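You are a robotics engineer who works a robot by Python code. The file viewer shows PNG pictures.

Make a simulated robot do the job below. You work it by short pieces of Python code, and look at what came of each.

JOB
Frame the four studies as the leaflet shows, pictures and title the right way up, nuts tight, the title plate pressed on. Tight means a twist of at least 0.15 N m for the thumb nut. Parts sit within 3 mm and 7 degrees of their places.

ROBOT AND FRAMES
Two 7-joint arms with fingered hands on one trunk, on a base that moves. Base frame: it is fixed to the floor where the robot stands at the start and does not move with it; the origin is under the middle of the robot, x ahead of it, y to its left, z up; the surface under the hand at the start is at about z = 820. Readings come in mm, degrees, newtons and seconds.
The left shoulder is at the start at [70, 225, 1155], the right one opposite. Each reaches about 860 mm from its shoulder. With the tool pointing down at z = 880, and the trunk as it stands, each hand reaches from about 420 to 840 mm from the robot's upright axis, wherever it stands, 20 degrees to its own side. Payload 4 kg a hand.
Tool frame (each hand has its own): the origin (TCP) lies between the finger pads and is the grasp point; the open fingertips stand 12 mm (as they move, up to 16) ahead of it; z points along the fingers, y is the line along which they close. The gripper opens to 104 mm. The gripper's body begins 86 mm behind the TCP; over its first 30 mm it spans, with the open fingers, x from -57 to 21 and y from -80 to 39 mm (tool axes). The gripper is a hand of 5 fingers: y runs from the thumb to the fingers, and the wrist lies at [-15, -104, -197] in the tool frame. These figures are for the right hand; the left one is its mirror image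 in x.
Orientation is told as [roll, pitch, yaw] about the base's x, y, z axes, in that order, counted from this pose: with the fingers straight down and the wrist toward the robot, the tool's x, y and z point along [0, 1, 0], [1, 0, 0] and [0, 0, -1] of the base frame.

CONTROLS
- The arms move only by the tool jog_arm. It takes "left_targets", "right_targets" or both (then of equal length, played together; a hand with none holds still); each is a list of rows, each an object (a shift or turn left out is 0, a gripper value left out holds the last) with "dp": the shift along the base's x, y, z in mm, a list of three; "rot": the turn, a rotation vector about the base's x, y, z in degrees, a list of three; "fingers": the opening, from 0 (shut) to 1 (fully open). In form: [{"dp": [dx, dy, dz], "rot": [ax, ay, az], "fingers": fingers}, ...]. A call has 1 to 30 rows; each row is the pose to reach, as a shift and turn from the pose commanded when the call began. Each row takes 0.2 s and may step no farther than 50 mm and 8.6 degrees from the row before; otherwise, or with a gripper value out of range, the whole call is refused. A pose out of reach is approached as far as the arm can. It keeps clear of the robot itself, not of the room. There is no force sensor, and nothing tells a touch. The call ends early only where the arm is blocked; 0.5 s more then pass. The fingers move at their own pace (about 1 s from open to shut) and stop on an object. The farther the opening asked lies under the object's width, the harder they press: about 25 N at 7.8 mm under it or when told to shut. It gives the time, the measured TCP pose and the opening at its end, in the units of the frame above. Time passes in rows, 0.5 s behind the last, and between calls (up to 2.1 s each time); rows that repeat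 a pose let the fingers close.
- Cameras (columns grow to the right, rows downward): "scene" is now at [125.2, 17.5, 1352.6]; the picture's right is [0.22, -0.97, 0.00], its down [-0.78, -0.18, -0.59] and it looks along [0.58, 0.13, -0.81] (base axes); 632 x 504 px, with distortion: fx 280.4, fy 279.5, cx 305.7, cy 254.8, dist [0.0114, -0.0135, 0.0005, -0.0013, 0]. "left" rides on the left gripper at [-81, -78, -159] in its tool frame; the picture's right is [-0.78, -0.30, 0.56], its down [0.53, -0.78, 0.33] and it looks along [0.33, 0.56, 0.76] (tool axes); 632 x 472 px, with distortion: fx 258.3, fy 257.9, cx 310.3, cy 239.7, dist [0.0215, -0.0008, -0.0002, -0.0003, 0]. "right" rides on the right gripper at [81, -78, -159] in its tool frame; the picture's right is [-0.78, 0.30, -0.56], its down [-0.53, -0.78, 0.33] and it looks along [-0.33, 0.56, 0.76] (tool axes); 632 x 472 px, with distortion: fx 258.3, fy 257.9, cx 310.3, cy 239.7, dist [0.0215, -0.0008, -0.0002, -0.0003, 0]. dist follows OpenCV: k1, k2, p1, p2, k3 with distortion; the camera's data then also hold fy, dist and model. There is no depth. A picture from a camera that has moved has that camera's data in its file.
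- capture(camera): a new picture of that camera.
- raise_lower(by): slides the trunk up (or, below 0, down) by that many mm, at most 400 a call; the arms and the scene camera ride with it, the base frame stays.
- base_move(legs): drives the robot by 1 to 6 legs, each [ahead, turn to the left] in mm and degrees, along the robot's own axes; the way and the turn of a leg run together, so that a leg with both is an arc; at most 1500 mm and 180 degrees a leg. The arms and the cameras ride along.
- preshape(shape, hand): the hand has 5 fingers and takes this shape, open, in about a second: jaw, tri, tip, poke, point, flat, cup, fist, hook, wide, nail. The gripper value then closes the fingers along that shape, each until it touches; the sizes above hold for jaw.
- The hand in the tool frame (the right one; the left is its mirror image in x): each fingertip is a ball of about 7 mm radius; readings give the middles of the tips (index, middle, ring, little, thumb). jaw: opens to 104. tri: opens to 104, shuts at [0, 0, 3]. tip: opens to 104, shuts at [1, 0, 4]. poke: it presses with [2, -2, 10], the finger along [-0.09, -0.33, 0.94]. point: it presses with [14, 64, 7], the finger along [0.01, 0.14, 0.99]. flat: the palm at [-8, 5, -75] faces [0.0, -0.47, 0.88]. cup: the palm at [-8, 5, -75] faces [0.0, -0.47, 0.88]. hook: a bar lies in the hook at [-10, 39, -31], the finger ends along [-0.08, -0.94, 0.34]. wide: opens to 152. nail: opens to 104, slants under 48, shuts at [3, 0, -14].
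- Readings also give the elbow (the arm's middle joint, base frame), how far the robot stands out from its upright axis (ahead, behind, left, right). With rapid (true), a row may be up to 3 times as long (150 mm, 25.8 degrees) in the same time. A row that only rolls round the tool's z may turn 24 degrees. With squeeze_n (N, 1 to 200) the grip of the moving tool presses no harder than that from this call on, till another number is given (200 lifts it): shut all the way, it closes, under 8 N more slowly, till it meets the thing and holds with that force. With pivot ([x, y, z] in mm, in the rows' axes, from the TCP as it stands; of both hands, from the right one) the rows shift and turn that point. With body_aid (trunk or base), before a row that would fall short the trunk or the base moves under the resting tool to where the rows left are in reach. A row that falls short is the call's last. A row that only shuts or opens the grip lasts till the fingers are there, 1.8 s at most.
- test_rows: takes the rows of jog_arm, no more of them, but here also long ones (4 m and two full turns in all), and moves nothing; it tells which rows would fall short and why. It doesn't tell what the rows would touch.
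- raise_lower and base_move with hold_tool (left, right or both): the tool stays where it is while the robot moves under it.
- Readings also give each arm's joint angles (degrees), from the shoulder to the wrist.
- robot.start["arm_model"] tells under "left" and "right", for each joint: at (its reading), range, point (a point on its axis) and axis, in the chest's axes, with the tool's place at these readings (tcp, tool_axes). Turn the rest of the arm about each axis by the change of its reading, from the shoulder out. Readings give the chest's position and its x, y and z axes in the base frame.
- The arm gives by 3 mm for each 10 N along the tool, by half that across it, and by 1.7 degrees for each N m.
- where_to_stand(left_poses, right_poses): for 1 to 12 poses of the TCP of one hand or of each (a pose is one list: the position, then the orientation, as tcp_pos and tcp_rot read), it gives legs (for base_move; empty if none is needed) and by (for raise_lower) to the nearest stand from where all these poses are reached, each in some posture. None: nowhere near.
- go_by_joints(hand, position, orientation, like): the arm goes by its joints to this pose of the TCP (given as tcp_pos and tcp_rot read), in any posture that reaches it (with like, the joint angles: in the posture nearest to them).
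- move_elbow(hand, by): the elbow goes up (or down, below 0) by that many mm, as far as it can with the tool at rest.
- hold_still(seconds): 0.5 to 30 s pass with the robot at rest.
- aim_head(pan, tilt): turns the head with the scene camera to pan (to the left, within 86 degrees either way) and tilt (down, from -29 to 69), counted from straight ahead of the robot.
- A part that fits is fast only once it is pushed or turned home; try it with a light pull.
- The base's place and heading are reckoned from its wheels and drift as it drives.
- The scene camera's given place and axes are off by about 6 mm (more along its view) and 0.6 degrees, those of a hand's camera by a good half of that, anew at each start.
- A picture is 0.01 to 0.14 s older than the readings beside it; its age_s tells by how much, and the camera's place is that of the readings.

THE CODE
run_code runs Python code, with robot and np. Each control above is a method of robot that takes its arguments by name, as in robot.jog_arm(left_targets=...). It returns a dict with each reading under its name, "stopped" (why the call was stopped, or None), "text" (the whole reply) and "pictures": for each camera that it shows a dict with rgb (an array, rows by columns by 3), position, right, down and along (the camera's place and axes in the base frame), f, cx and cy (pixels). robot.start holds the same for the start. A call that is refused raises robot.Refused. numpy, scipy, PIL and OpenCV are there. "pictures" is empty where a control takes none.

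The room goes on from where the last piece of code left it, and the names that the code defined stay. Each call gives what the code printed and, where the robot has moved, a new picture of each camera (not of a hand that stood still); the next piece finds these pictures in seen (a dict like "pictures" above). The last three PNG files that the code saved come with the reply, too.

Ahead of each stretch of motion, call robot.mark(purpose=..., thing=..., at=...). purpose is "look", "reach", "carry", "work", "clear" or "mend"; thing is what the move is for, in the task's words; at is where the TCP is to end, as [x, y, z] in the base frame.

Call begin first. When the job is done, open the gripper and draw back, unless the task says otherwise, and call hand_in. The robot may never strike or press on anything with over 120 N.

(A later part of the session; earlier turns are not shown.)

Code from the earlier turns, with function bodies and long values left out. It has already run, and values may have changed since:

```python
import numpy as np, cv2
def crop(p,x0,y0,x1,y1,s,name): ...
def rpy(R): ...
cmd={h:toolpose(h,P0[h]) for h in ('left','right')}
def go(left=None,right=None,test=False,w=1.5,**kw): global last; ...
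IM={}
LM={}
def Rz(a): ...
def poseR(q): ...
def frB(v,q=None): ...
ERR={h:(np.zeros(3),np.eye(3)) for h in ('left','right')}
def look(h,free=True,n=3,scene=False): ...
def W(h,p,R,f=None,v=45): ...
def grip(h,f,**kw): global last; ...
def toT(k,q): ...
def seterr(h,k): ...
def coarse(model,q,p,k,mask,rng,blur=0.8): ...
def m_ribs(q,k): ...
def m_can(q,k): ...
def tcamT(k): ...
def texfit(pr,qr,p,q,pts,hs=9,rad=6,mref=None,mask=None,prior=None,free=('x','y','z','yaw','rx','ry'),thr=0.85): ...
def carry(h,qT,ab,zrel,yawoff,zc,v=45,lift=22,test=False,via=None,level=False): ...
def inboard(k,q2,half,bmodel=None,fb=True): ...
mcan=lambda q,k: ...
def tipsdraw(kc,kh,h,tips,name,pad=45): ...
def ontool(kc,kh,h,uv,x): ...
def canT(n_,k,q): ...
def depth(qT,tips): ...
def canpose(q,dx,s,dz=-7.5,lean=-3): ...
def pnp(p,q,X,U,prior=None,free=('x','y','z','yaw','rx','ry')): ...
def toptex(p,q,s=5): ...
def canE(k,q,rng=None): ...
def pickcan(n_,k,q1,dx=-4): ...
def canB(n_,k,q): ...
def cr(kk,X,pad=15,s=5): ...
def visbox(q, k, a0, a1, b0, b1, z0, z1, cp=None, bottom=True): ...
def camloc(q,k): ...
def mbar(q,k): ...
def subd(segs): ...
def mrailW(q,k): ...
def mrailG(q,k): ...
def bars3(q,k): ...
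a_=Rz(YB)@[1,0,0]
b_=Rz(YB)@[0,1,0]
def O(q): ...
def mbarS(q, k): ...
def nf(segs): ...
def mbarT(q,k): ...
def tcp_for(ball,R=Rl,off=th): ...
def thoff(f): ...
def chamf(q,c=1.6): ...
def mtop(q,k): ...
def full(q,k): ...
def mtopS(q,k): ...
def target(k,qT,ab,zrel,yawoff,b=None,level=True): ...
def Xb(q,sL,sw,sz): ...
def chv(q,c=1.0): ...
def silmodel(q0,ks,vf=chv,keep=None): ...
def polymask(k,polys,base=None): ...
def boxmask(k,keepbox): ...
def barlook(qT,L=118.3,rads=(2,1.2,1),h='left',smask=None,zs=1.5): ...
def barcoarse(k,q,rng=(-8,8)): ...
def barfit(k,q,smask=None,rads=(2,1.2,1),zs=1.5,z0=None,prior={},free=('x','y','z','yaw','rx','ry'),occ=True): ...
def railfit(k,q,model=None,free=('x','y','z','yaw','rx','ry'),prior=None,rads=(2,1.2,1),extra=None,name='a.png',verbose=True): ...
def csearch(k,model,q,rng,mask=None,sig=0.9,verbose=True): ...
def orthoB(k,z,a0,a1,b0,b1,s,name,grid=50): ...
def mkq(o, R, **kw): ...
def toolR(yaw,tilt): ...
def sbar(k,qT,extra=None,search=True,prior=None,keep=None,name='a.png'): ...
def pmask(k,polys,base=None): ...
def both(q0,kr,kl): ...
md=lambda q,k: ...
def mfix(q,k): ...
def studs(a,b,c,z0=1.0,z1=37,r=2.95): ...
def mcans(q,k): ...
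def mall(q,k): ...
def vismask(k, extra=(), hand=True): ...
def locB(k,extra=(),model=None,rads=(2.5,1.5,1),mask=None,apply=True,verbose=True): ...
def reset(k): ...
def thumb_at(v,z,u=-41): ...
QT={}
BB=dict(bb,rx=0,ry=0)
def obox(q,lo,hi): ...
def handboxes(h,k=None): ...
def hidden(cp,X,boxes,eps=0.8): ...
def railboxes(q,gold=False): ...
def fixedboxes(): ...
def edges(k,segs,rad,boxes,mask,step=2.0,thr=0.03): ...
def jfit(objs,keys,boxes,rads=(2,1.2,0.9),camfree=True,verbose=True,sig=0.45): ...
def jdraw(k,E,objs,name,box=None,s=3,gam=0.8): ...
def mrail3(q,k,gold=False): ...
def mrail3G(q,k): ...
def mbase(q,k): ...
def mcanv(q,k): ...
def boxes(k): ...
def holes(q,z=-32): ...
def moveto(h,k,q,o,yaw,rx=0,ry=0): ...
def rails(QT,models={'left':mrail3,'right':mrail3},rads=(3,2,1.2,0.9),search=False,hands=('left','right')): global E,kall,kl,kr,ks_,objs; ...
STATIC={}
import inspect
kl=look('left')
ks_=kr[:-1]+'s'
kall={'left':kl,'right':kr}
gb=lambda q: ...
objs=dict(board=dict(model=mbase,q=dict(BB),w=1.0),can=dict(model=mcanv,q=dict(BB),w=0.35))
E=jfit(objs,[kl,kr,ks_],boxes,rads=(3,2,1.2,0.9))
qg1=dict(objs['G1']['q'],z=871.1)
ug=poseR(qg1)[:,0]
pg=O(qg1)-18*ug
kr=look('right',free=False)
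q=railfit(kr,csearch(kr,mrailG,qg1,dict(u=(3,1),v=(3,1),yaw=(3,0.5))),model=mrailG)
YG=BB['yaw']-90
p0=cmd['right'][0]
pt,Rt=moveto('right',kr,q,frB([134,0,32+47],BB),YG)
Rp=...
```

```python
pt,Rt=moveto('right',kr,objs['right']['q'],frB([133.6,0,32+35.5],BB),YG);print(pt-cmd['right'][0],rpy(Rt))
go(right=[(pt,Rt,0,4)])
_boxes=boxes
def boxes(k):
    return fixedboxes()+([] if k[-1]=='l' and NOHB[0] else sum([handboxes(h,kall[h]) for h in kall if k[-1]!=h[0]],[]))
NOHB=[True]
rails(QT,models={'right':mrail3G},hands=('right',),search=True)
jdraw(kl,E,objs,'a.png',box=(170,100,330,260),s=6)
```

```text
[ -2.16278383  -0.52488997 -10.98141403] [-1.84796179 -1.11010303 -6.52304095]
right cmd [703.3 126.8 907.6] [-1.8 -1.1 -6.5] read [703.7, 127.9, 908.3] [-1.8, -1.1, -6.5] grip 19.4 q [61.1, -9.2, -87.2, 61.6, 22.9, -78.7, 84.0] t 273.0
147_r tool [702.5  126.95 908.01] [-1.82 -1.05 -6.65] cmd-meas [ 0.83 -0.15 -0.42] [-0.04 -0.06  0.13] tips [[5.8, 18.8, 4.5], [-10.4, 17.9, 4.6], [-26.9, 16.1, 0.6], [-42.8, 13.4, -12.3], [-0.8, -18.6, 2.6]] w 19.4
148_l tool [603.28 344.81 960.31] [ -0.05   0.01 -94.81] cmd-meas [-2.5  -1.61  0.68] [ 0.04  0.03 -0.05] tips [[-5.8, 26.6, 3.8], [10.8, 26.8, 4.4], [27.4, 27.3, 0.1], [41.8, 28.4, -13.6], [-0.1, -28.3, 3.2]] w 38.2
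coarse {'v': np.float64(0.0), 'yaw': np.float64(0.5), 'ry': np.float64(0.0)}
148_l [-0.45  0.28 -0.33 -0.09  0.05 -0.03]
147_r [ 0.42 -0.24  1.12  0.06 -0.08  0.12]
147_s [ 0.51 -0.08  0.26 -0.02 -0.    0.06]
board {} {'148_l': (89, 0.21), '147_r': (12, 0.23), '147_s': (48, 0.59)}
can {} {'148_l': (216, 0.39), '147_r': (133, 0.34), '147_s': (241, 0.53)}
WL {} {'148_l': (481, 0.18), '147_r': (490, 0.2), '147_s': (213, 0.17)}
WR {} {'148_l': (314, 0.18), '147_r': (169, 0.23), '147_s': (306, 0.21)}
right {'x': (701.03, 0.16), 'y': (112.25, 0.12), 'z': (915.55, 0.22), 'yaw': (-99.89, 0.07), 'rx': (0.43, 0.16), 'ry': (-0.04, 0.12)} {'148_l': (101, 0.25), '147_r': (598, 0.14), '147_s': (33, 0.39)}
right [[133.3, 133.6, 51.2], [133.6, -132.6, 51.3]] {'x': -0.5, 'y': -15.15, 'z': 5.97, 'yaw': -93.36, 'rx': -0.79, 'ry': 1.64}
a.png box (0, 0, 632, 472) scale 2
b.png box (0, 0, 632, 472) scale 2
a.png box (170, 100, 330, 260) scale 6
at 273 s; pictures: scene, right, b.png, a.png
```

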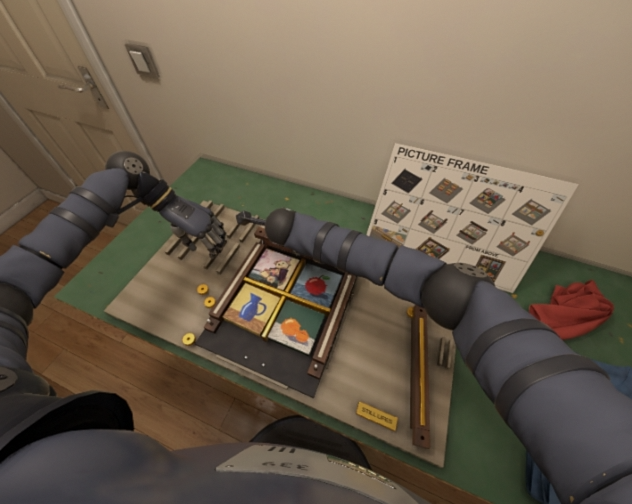

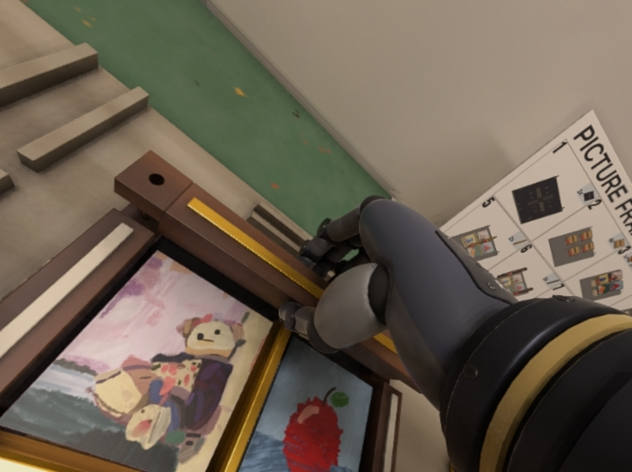

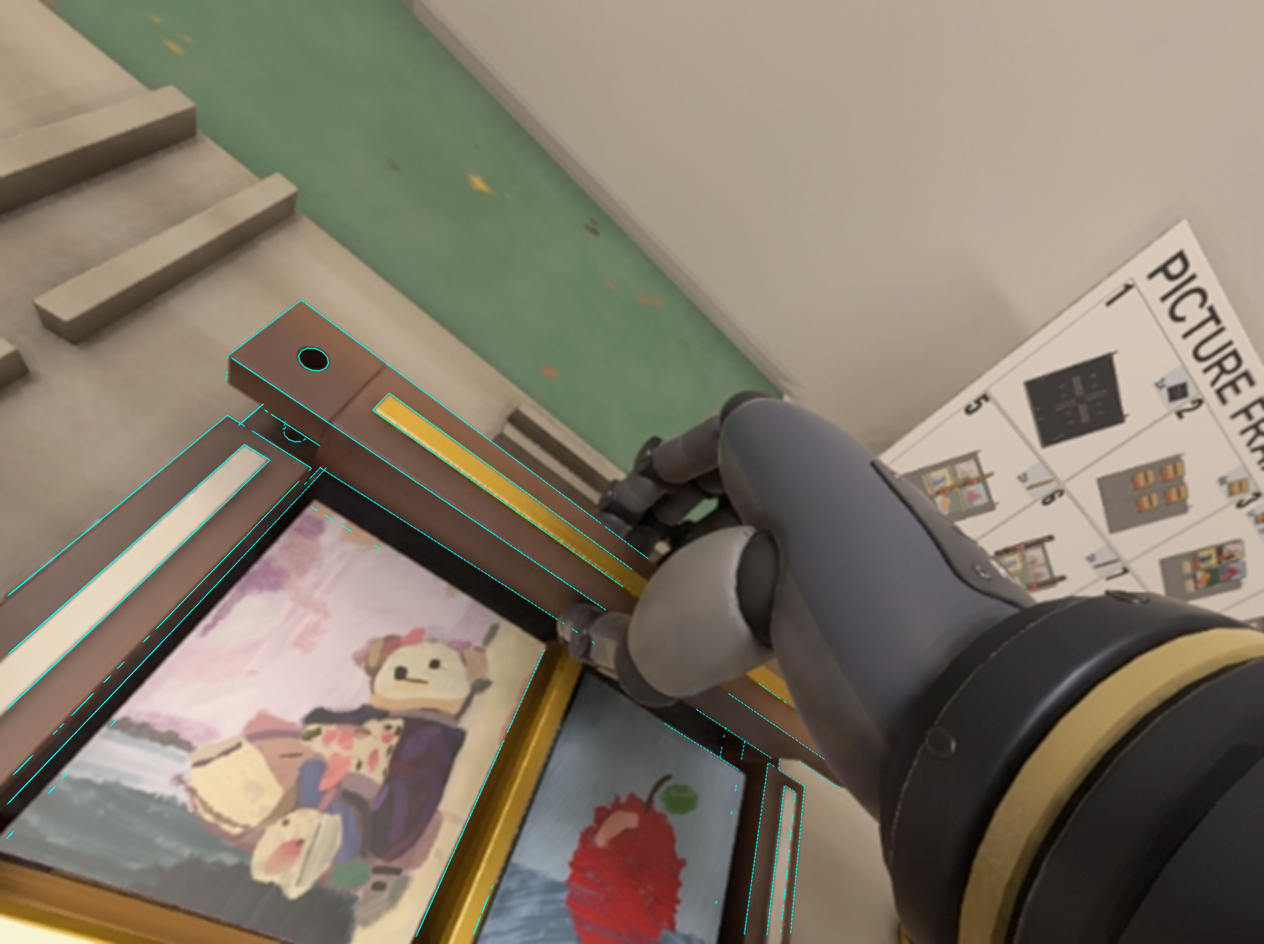

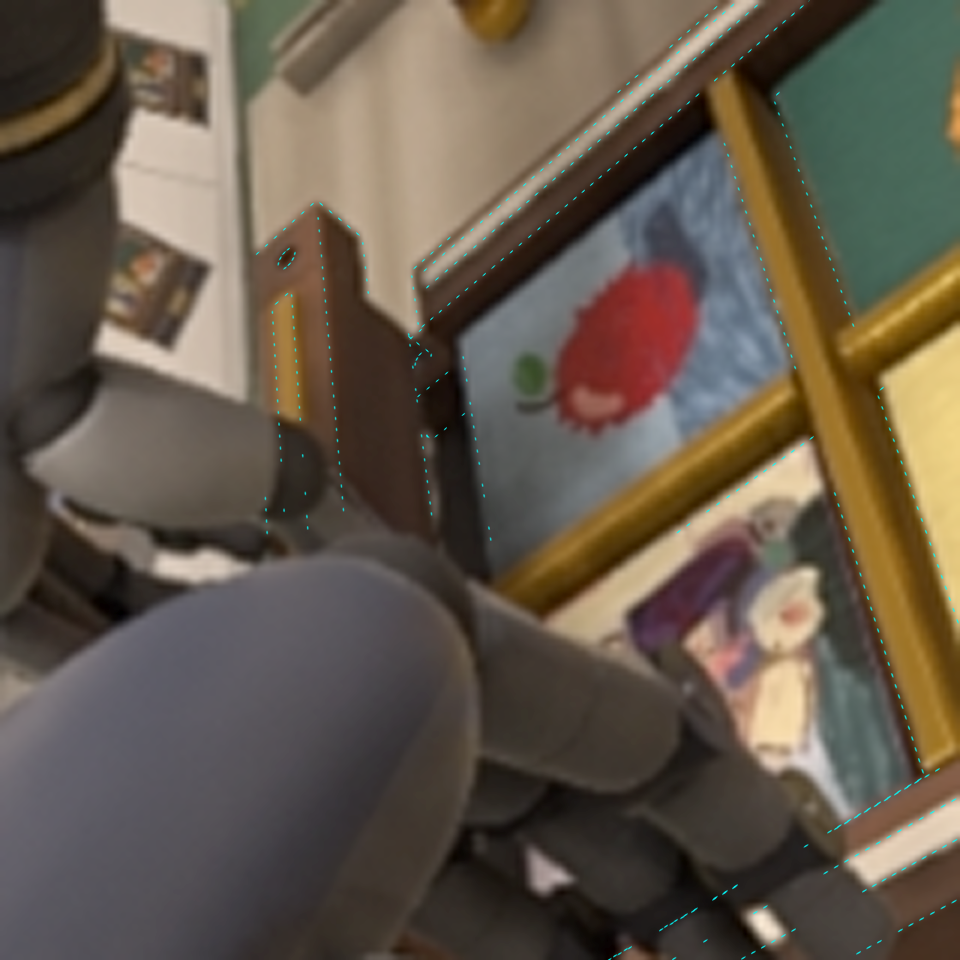

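```python
pt,Rt=moveto('right',kr,objs['right']['q'],frB([133.3,0,32+20.5],BB),YG);print(pt-cmd['right'][0],rpy(Rt))
go(right=[(pt+[0,0,12],cmd['right'][1],0,3),(pt,cmd['right'][1],0,3)])
rails(QT,models={'right':mrail3G},hands=('right',),search=True)
jdraw(kl,E,objs,'a.png',box=(170,100,330,260),s=6)
```

```text
[ -0.17007892  -0.47566899 -15.73430406] [-1.7830593  -0.6864182  -6.58056192]
right cmd [703.2 126.3 891.9] [-1.8 -1.1 -6.5] read [701.9, 127.0, 892.4] [-1.8, -1.1, -6.5] grip 19.3 q [59.7, -9.6, -87.8, 59.6, 21.8, -76.8, 84.3] t 274.7
149_r tool [702.43 126.8  892.9 ] [-1.72 -1.14 -6.63] cmd-meas [ 0.74 -0.48 -1.05] [-0.12  0.05  0.11] tips [[5.8, 18.8, 4.5], [-10.4, 17.9, 4.6], [-26.9, 16.1, 0.6], [-42.8, 13.4, -12.3], [-0.8, -18.6, 2.6]] w 19.3
150_l tool [603.27 344.89 960.32] [ -0.05   0.01 -94.82] cmd-meas [-2.48 -1.69  0.67] [ 0.05  0.02 -0.04] tips [[-5.8, 26.6, 3.8], [10.8, 26.8, 4.4], [27.4, 27.3, 0.1], [41.8, 28.4, -13.6], [-0.1, -28.3, 3.2]] w 38.2
coarse {'v': np.float64(0.0), 'yaw': np.float64(0.5), 'ry': np.float64(0.0)}
150_l [-0.47  0.14  0.02 -0.06  0.02 -0.02]
149_r [ 0.17 -1.03  0.83  0.04 -0.03  0.08]
149_s [ 0.54 -0.19  0.2  -0.02  0.    0.06]
board {} {'150_l': (87, 0.26), '149_r': (2, 0.24), '149_s': (40, 0.49)}
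can {} {'150_l': (208, 0.36), '149_r': (98, 0.38), '149_s': (235, 0.5)}
WL {} {'150_l': (479, 0.19), '149_r': (416, 0.17), '149_s': (205, 0.16)}
WR {} {'150_l': (302, 0.15), '149_r': (156, 0.24), '149_s': (285, 0.21)}
right {'x': (700.51, 0.18), 'y': (111.29, 0.13), 'z': (900.07, 0.25), 'yaw': (-99.68, 0.08), 'rx': (0.6, 0.18), 'ry': (-0.17, 0.13)} {'150_l': (94, 0.28), '149_r': (593, 0.14), '149_s': (23, 0.4)}
right [[132.6, 132.5, 35.4], [133.8, -133.7, 36.2]] {'x': -0.48, 'y': -15.04, 'z': 5.95, 'yaw': -93.13, 'rx': -0.65, 'ry': 1.44}
a.png box (0, 0, 632, 472) scale 2
b.png box (0, 0, 632, 472) scale 2
a.png box (170, 100, 330, 260) scale 6
at 275 s; pictures: scene, right, b.png, a.png
```

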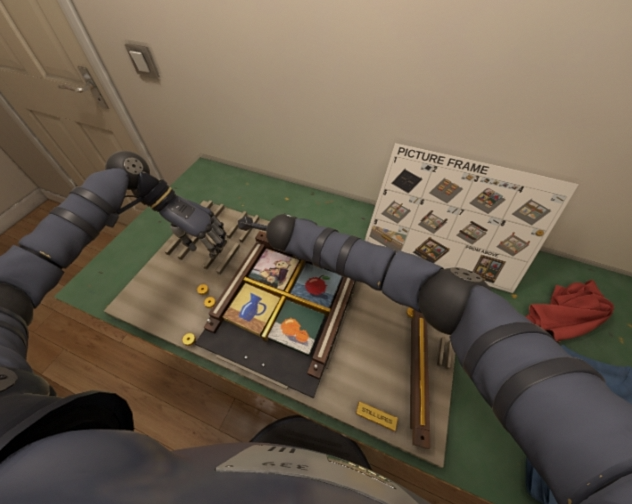

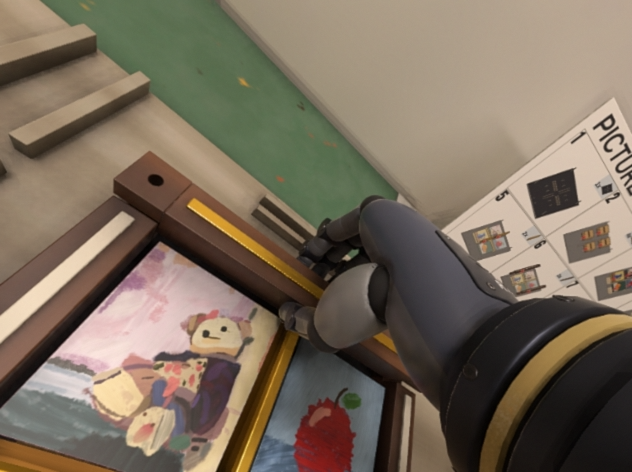

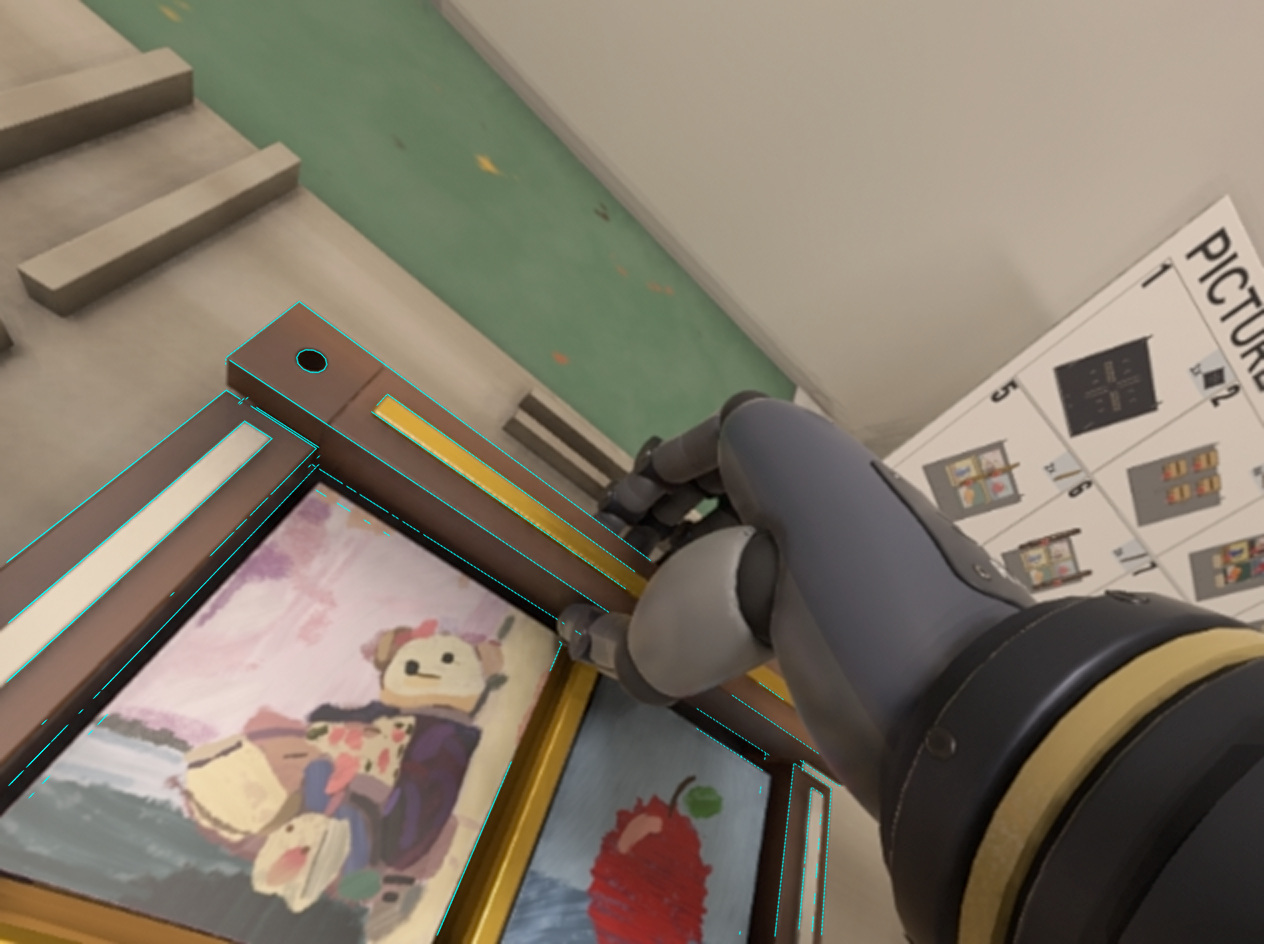

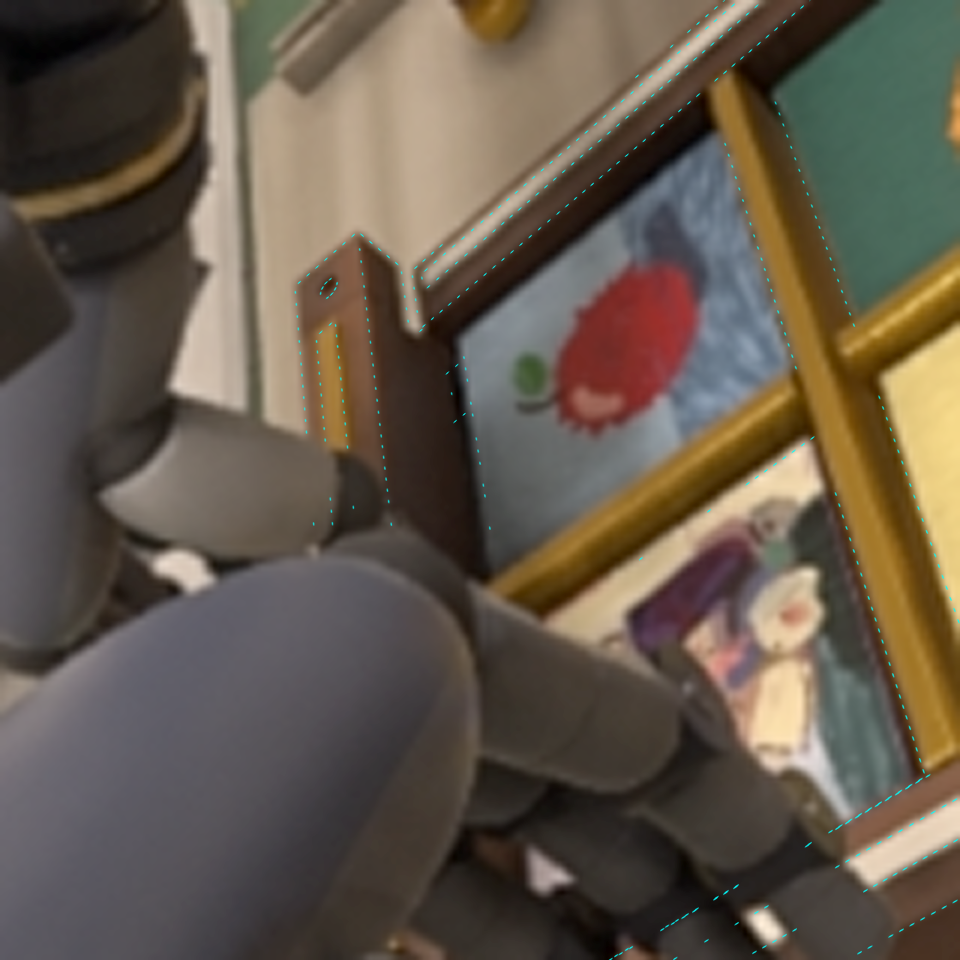

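```python
pt=cmd['right'][0]+[0,0,-9]+np.r_[0.4*a_[:2]+0.4*b_[:2],0]
go(right=[(pt,cmd['right'][1],0,3)])
robot.mark(purpose='clear',thing='far gold-striped rail',at=[float(v) for v in pt+[0,0,1.5]])
go(right=[(pt+[0,0,1.5],cmd['right'][1],0.38,0.5)])
def placed(qs,name='a.png'):
    global kl,kr,ks_,kall,objs,E
    kr=look('right',free=False,scene=True);kl=look('left',free=False);ks_=kr[:-1]+'s';kall={'left':kl,'right':kr}
    objs=dict(board=dict(model=mbase,q=dict(BB),w=1.0),can=dict(model=mcanv,q=dict(BB),w=0.35))
    for n,o in STATIC.items(): objs[n]=dict(o)
    for n,q in qs.items(): objs[n]=dict(model=mrail3G,q=dict(q),free=('x','y','z','yaw','rx','ry'),boxes=gb)
    E=jfit(objs,[kl,kr,ks_],boxes,rads=(3,2,1.2,0.9))
    for n in qs: print(n,holes(objs[n]['q'],0).tolist())
    jdraw(kl,E,objs,'a.png',box=(0,0,632,472),s=2);jdraw(kr,E,objs,'b.png',box=(0,0,632,472),s=2)
qGF=dict(qg1,yaw=YG,rx=0,ry=0);qGF.update(zip('xyz',frB([133,0,33.2],BB)))
placed({'GF':qGF})
```

```text
right cmd [703.6 126.6 882.9] [-1.8 -1.1 -6.5] read [702.4, 125.8, 884.3] [-1.7, -1.0, -6.5] grip 19.4 q [59.0, -9.9, -88.0, 58.4, 21.3, -75.7, 84.4] t 276.0
right cmd [703.6 126.6 884.4] [-1.8 -1.1 -6.5] read [704.0, 126.1, 884.9] [-1.7, -1.0, -6.5] grip 38.5 q [59.2, -10.1, -87.9, 58.2, 21.4, -75.8, 84.2] t 277.9
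151_r tool [703.86 127.14 885.58] [-1.85 -0.99 -6.52] cmd-meas [-0.24 -0.49 -1.23] [-0.01 -0.12 -0.  ] tips [[6.6, 27.0, 3.9], [-10.1, 26.2, 3.6], [-27.1, 27.7, 1.1], [-43.0, 29.0, -12.0], [0.1, -29.0, 3.0]] w 38.5
152_l tool [602.83 344.72 960.53] [ -0.03   0.02 -94.81] cmd-meas [-2.04 -1.53  0.46] [ 0.04  0.05 -0.04] tips [[-5.8, 26.6, 3.8], [10.8, 26.8, 4.4], [27.4, 27.3, 0.1], [41.8, 28.4, -13.6], [-0.1, -28.3, 3.2]] w 38.2
152_l [-0.35  0.21 -0.35 -0.09  0.04 -0.02]
151_r [-0.16 -1.    1.68  0.08 -0.01  0.02]
151_s [ 0.6  -0.12  0.04 -0.02 -0.01  0.06]
board {} {'152_l': (88, 0.25), '151_s': (39, 0.4)}
can {} {'152_l': (199, 0.3), '151_r': (71, 0.49), '151_s': (221, 0.46)}
WL {} {'152_l': (483, 0.19), '151_r': (359, 0.24), '151_s': (203, 0.18)}
WR {} {'152_l': (295, 0.17), '151_r': (148, 0.23), '151_s': (276, 0.21)}
GF {'x': (697.33, 0.25), 'y': (107.89, 0.23), 'z': (889.1, 0.36), 'yaw': (-97.51, 0.11), 'rx': (-4.05, 0.29), 'ry': (3.64, 0.2)} {'152_l': (76, 0.37), '151_r': (253, 0.42), '151_s': (26, 0.43)}
GF [[124.8, 128.3, 50.2], [136.1, -137.1, 33.4]]
a.png box (0, 0, 632, 472) scale 2
b.png box (0, 0, 632, 472) scale 2
at 278 s; pictures: scene, right, a.png, b.png
```

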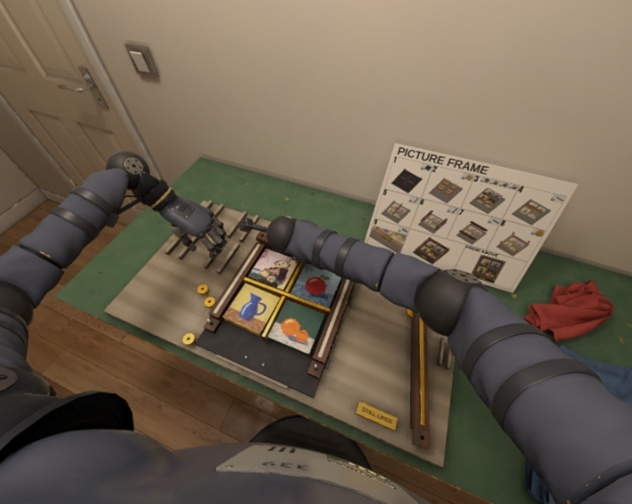

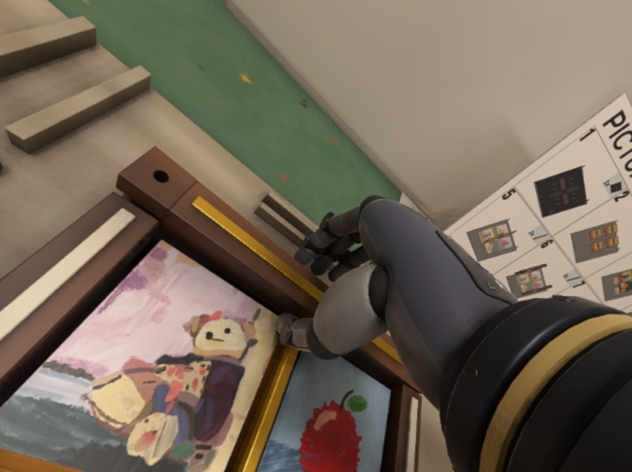

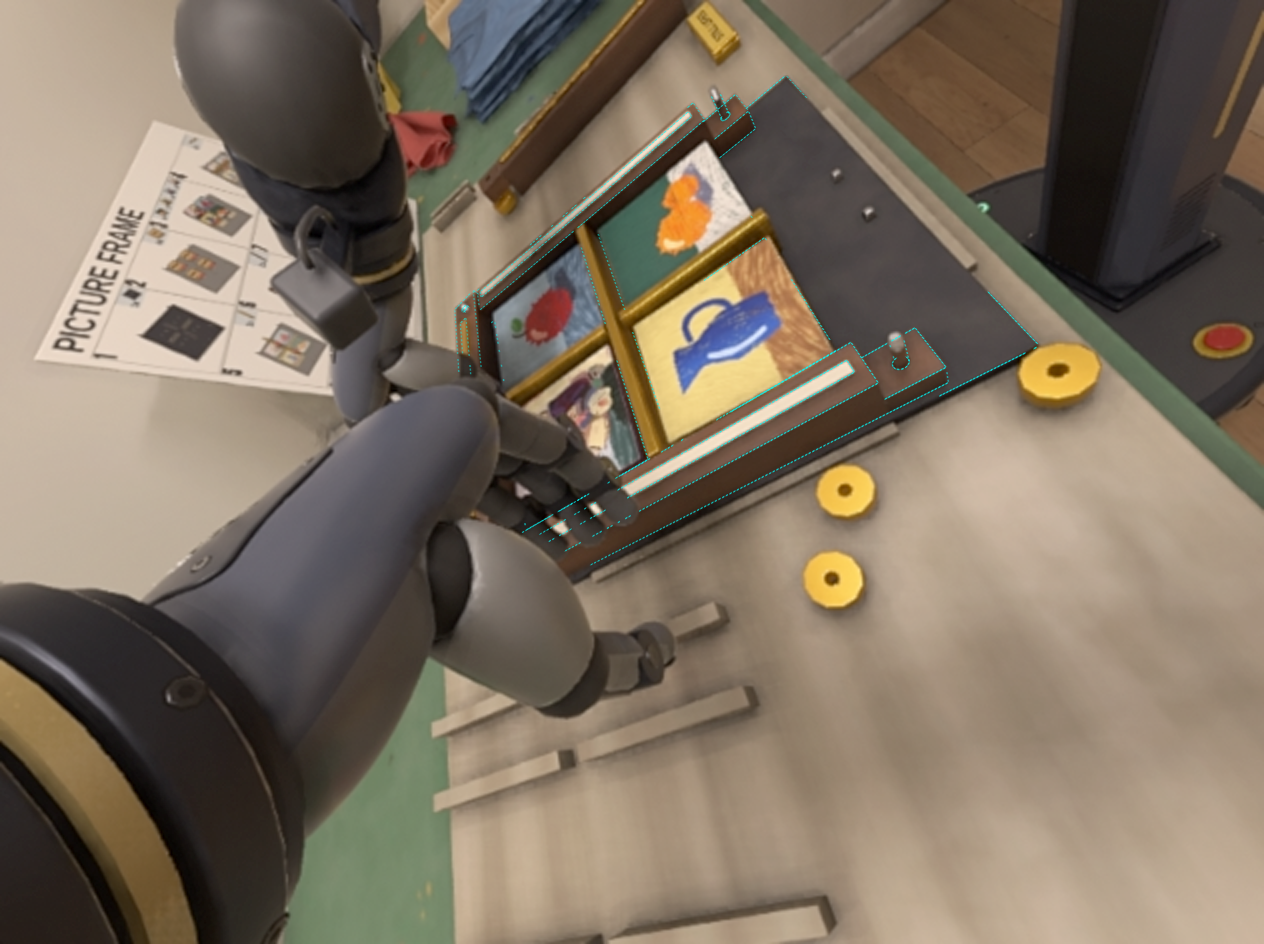

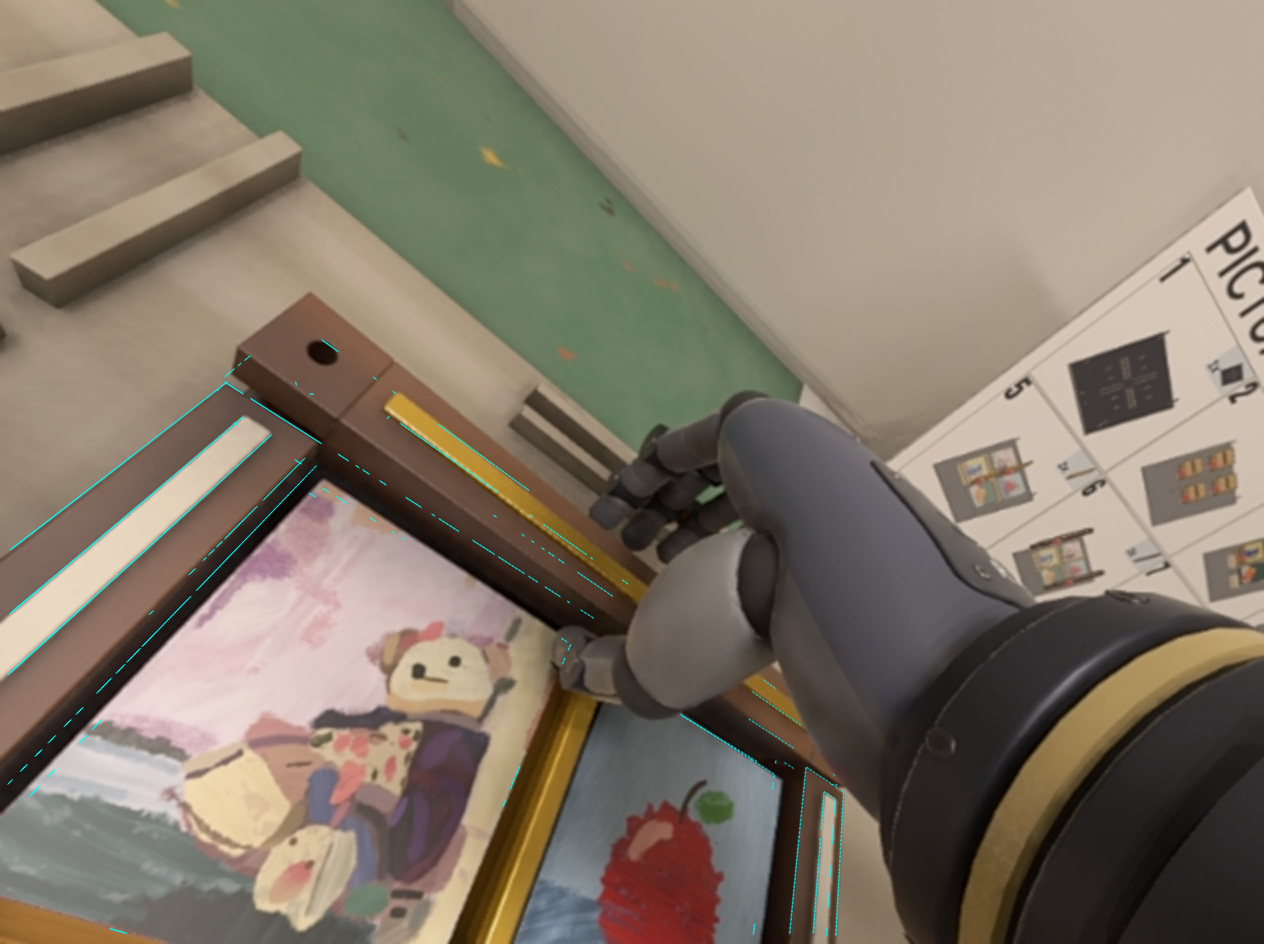

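```python
q0=dict(qGF,ry=4.3);q0.update(zip('xyz',frB([133,0,43.2],BB)))
q=csearch(kr,mrailG,q0,dict(u=(3,1),v=(4,1),yaw=(1.5,0.5),ry=(3,0.5)))
objs['GF']['q']=q
E=jfit(objs,[kl,kr,ks_],boxes,rads=(3,2,1.2,0.9))
q=objs['GF']['q'];print(holes(q,0).tolist(),holes(q,-17).tolist())
jdraw(kr,E,objs,'b.png',box=(90,120,290,300),s=6)
cr
crop(IM[kr],90,120,290,300,6,'a.png')
```

```text
coarse {'u': np.float64(2.0), 'v': np.float64(1.0), 'yaw': np.float64(0.5), 'ry': np.float64(0.0)}
152_l [-0.3   0.22 -0.09 -0.07  0.03 -0.02]
151_r [ 0.03 -0.96  1.61  0.07 -0.01 -0.03]
151_s [ 0.6  -0.12  0.06 -0.02 -0.01  0.05]
board {} {'152_l': (88, 0.26), '151_r': (2, 0.95), '151_s': (39, 0.39)}
can {} {'152_l': (199, 0.29), '151_r': (81, 0.66), '151_s': (222, 0.46)}
WL {} {'152_l': (482, 0.19), '151_r': (402, 0.26), '151_s': (202, 0.18)}
WR {} {'152_l': (294, 0.17), '151_r': (147, 0.21), '151_s': (278, 0.21)}
GF {'x': (700.54, 0.19), 'y': (109.94, 0.1), 'z': (891.21, 0.27), 'yaw': (-99.8, 0.08), 'rx': (-2.85, 0.22), 'ry': (4.06, 0.14)} {'152_l': (73, 0.28), '151_r': (522, 0.14), '151_s': (26, 0.45)}
[[132.9, 130.9, 53.3], [133.6, -134.6, 34.5]] [[132.1, 132.1, 36.4], [132.8, -133.4, 17.5]]
b.png box (90, 120, 290, 300) scale 6
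at 278 s; pictures: b.png, a.png
```

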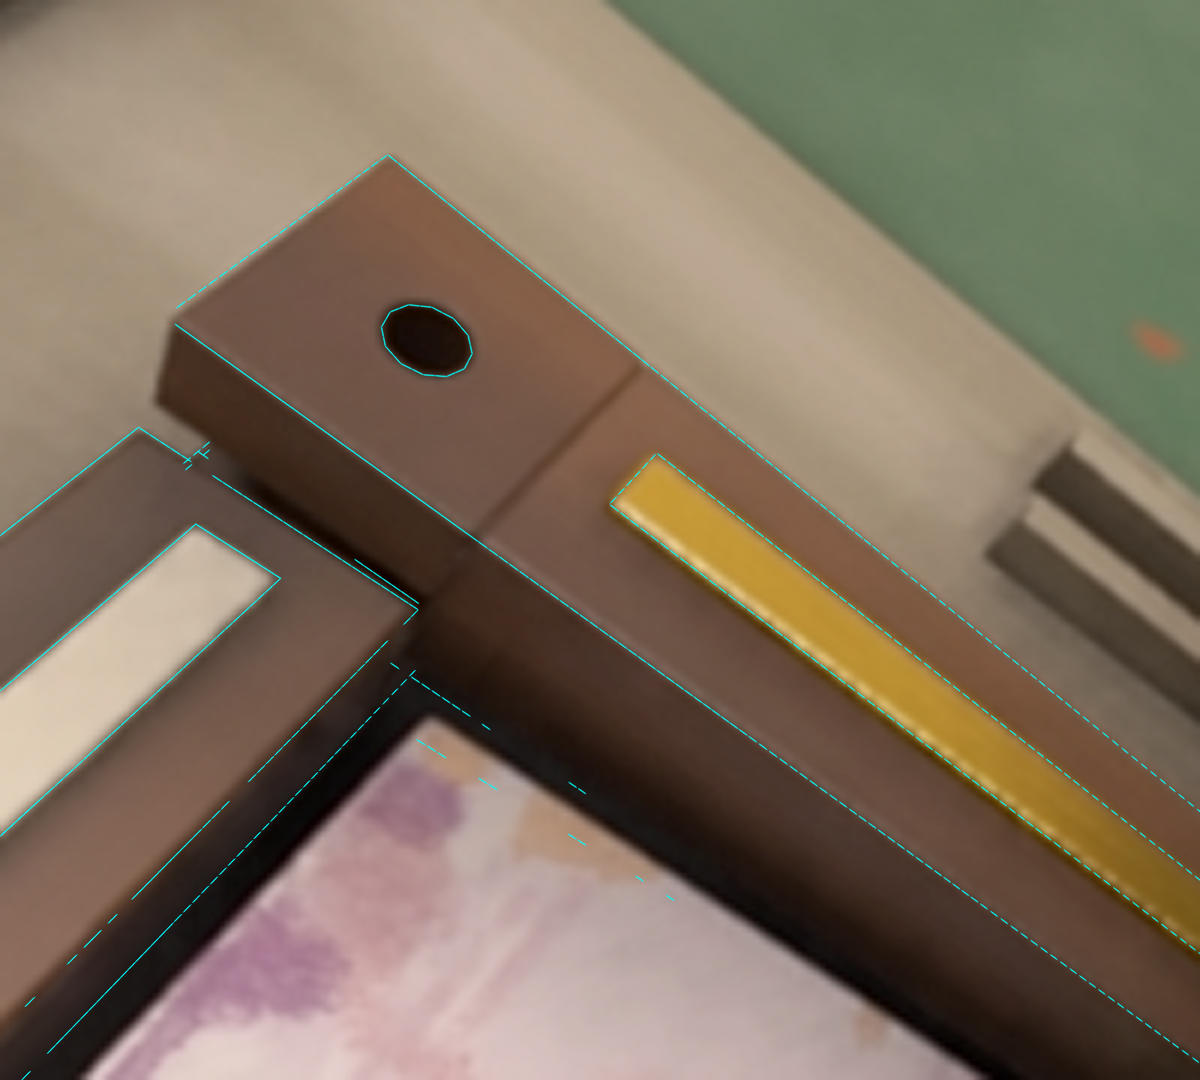

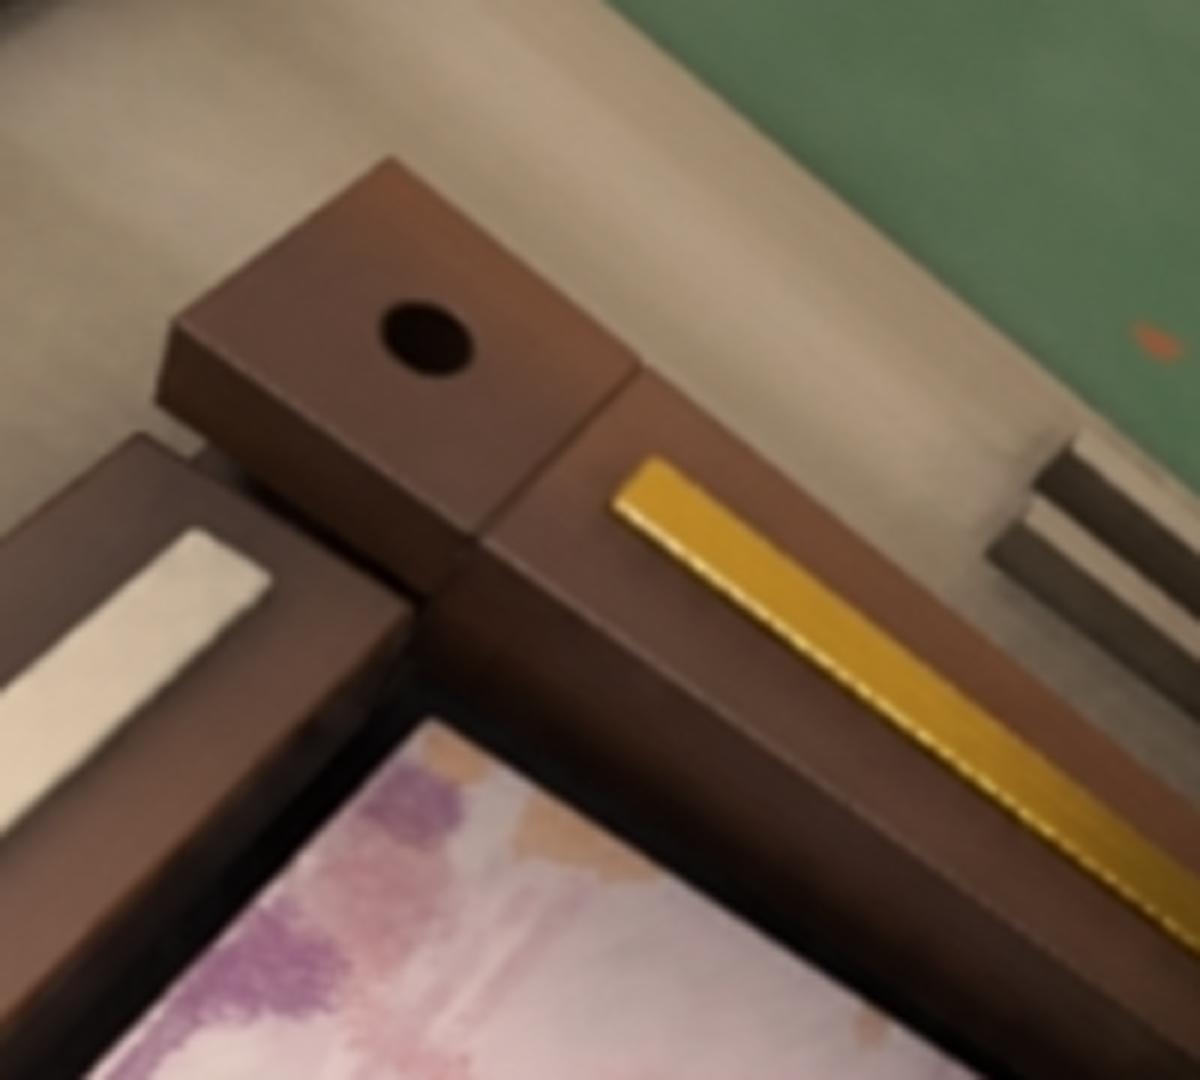

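```python
seterr('right',kr)
pp=frB([133,100,0],BB)
Rp=[(cmd['right'][0]+[0,0,34],cmd['right'][1],0.38,20),W('right',[pp[0],pp[1],924],12,0.0,18),W('right',[pp[0],pp[1],913],12,0.0,8),W('right',np.r_[pp[:2]+2*a_[:2],907],12,0.0,2)]
ok=go(right=Rp,test=True)
if ok:
    robot.mark(purpose='mend',thing='far gold-striped rail, press the high end down',at=[float(pp[0]),float(pp[1]),907.])
    go(right=Rp)
    kr=look('right',free=False)
```

```text
13 rows: right hand would fall short: row 8, 9, 10, 11, 12, 13 (row 8: the arm would meet the robot's body; short by 8.0 mm and 2.0 degrees; the last pose is in reach with the trunk moved by -100.0 mm; with body_aid the robot looks for a place from which the rows are in reach)
right fingertips at the last pose, as now bent (base frame): [[745.0, 222.0, 901.0], [747.0, 205.0, 901.0], [752.0, 189.0, 904.0], [757.0, 174.0, 917.0], [691.0, 204.0, 901.0]]
at 278 s; pictures: scene
```

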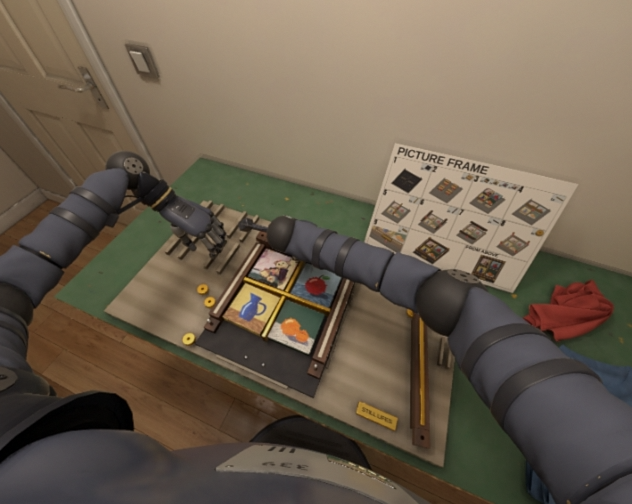

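```python
for bpos,yw in ((100,30),(100,40),(85,25),(85,35),(70,20)):
    pp=frB([133,bpos,0],BB)
    Rp=[(cmd['right'][0]+[0,0,34],cmd['right'][1],0.38,20),W('right',[pp[0],pp[1],924],yw,0.0,18),W('right',[pp[0],pp[1],913],yw,0.0,8),W('right',np.r_[pp[:2]+2*a_[:2],895],yw,0.0,4)]
    print(bpos,yw);go(right=Rp,test=True)
```

```text
100 30
14 rows: every row is in reach
100 40
15 rows: every row is in reach
85 25
14 rows: every row is in reach
85 35
15 rows: every row is in reach
70 20
13 rows: every row is in reach
at 278 s; pictures: scene
```

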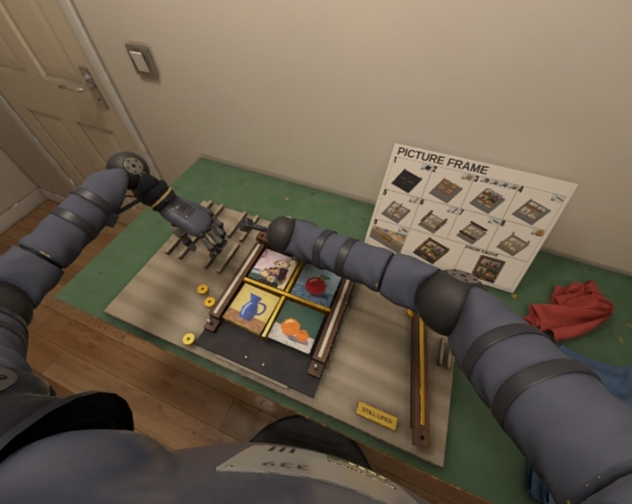

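```python
pp=frB([132,95,0],BB);yw=30
Rp=[(cmd['right'][0]+[0,0,34],cmd['right'][1],0.38,20),W('right',[pp[0],pp[1],926],yw,0.0,18),W('right',[pp[0],pp[1],913],yw,0.0,6),W('right',np.r_[pp[:2]+2*a_[:2],907.5],yw,0.0,2)]
robot.mark(purpose='mend',thing='far gold-striped rail, press the high end down',at=[float(pp[0]),float(pp[1]),907.5])
go(right=Rp)
kr=look('right',free=False)
```

```text
right cmd [717.7 205.5 904.8] [-0.1 -0.1 30. ] read [717.2, 205.7, 912.8] [-0.1, -0.7, 30.0] grip 0.0 q [63.8, -15.0, -86.4, 47.2, 38.6, -50.7, 44.3] t 280.9
153_r tool [716.97 206.78 912.67] [ 0.02 -0.65 29.97] cmd-meas [ 0.76 -1.25 -7.91] [-0.42  0.45  0.05] tips [[6.6, 2.1, 3.7], [-9.1, 1.4, 3.4], [-27.4, 4.1, -0.3], [-43.1, 4.8, -11.9], [-0.8, -1.8, 0.7]] w 0.0
at 281 s; pictures: scene, right
```

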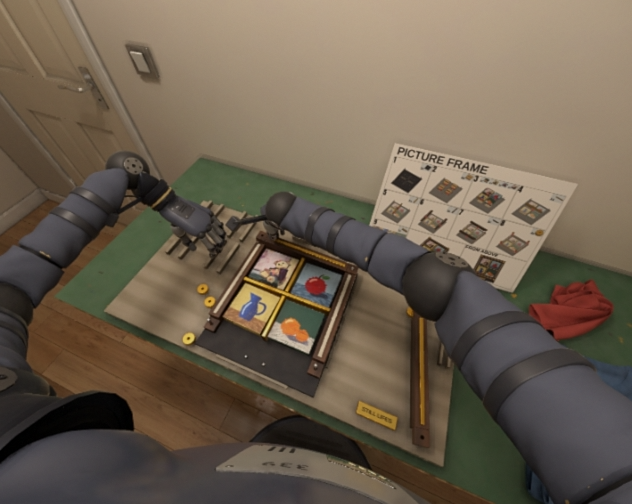

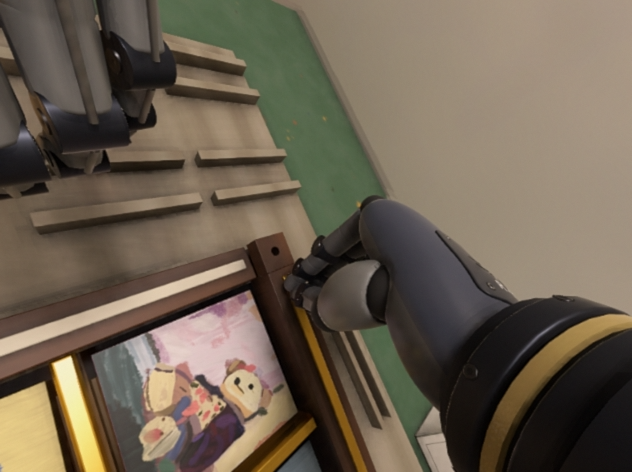

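```python
kl=look('left',free=False);kall={'left':kl,'right':kr}
objs['GF']['q']=q
E=jfit(objs,[kl,kr],boxes,rads=(3,2,1.2,0.9))
q=objs['GF']['q'];print(holes(q,0).tolist(),holes(q,-17).tolist())
jdraw(kr,E,objs,'b.png',box=(200,210,340,350),s=8)
im=IM[kr]['rgb'][210:350,200:340].astype(float)/255
from PIL import Image
Image.fromarray((np.clip(im**0.5*1.2,0,1)*255).astype(np.uint8)).resize((1120,1120),Image.BICUBIC).save('a.png')
crop(IM[kl],150,120,400,330,5,'c.png')
```

```text
154_l tool [600.48 344.5  961.9 ] [  0.09   0.02 -94.81] cmd-meas [ 0.31 -1.3  -0.91] [ 0.05  0.17 -0.05] tips [[-5.8, 26.6, 3.8], [10.8, 26.8, 4.4], [27.4, 27.3, 0.1], [41.8, 28.4, -13.6], [-0.1, -28.3, 3.2]] w 38.2
154_l [ 1.38  0.06 -0.9  -0.05  0.09 -0.01]
153_r [-0.36 -1.17  1.27  0.05 -0.01  0.05]
board {} {'154_l': (87, 0.24), '153_r': (2, 0.27)}
can {} {'154_l': (207, 0.36), '153_r': (97, 0.52)}
WL {} {'154_l': (485, 0.19), '153_r': (663, 0.16)}
WR {} {'154_l': (309, 0.18)}
GF {'x': (699.37, 0.28), 'y': (109.35, 0.13), 'z': (891.84, 0.37), 'yaw': (-99.27, 0.12), 'rx': (-2.87, 0.24), 'ry': (4.8, 0.18)} {'154_l': (84, 0.28), '153_r': (405, 0.2)}
[[130.6, 130.0, 55.7], [133.8, -135.3, 33.4]] [[129.8, 131.4, 38.8], [132.9, -133.9, 16.5]]
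b.png box (200, 210, 340, 350) scale 8
at 281 s; pictures: b.png, a.png, c.png
```

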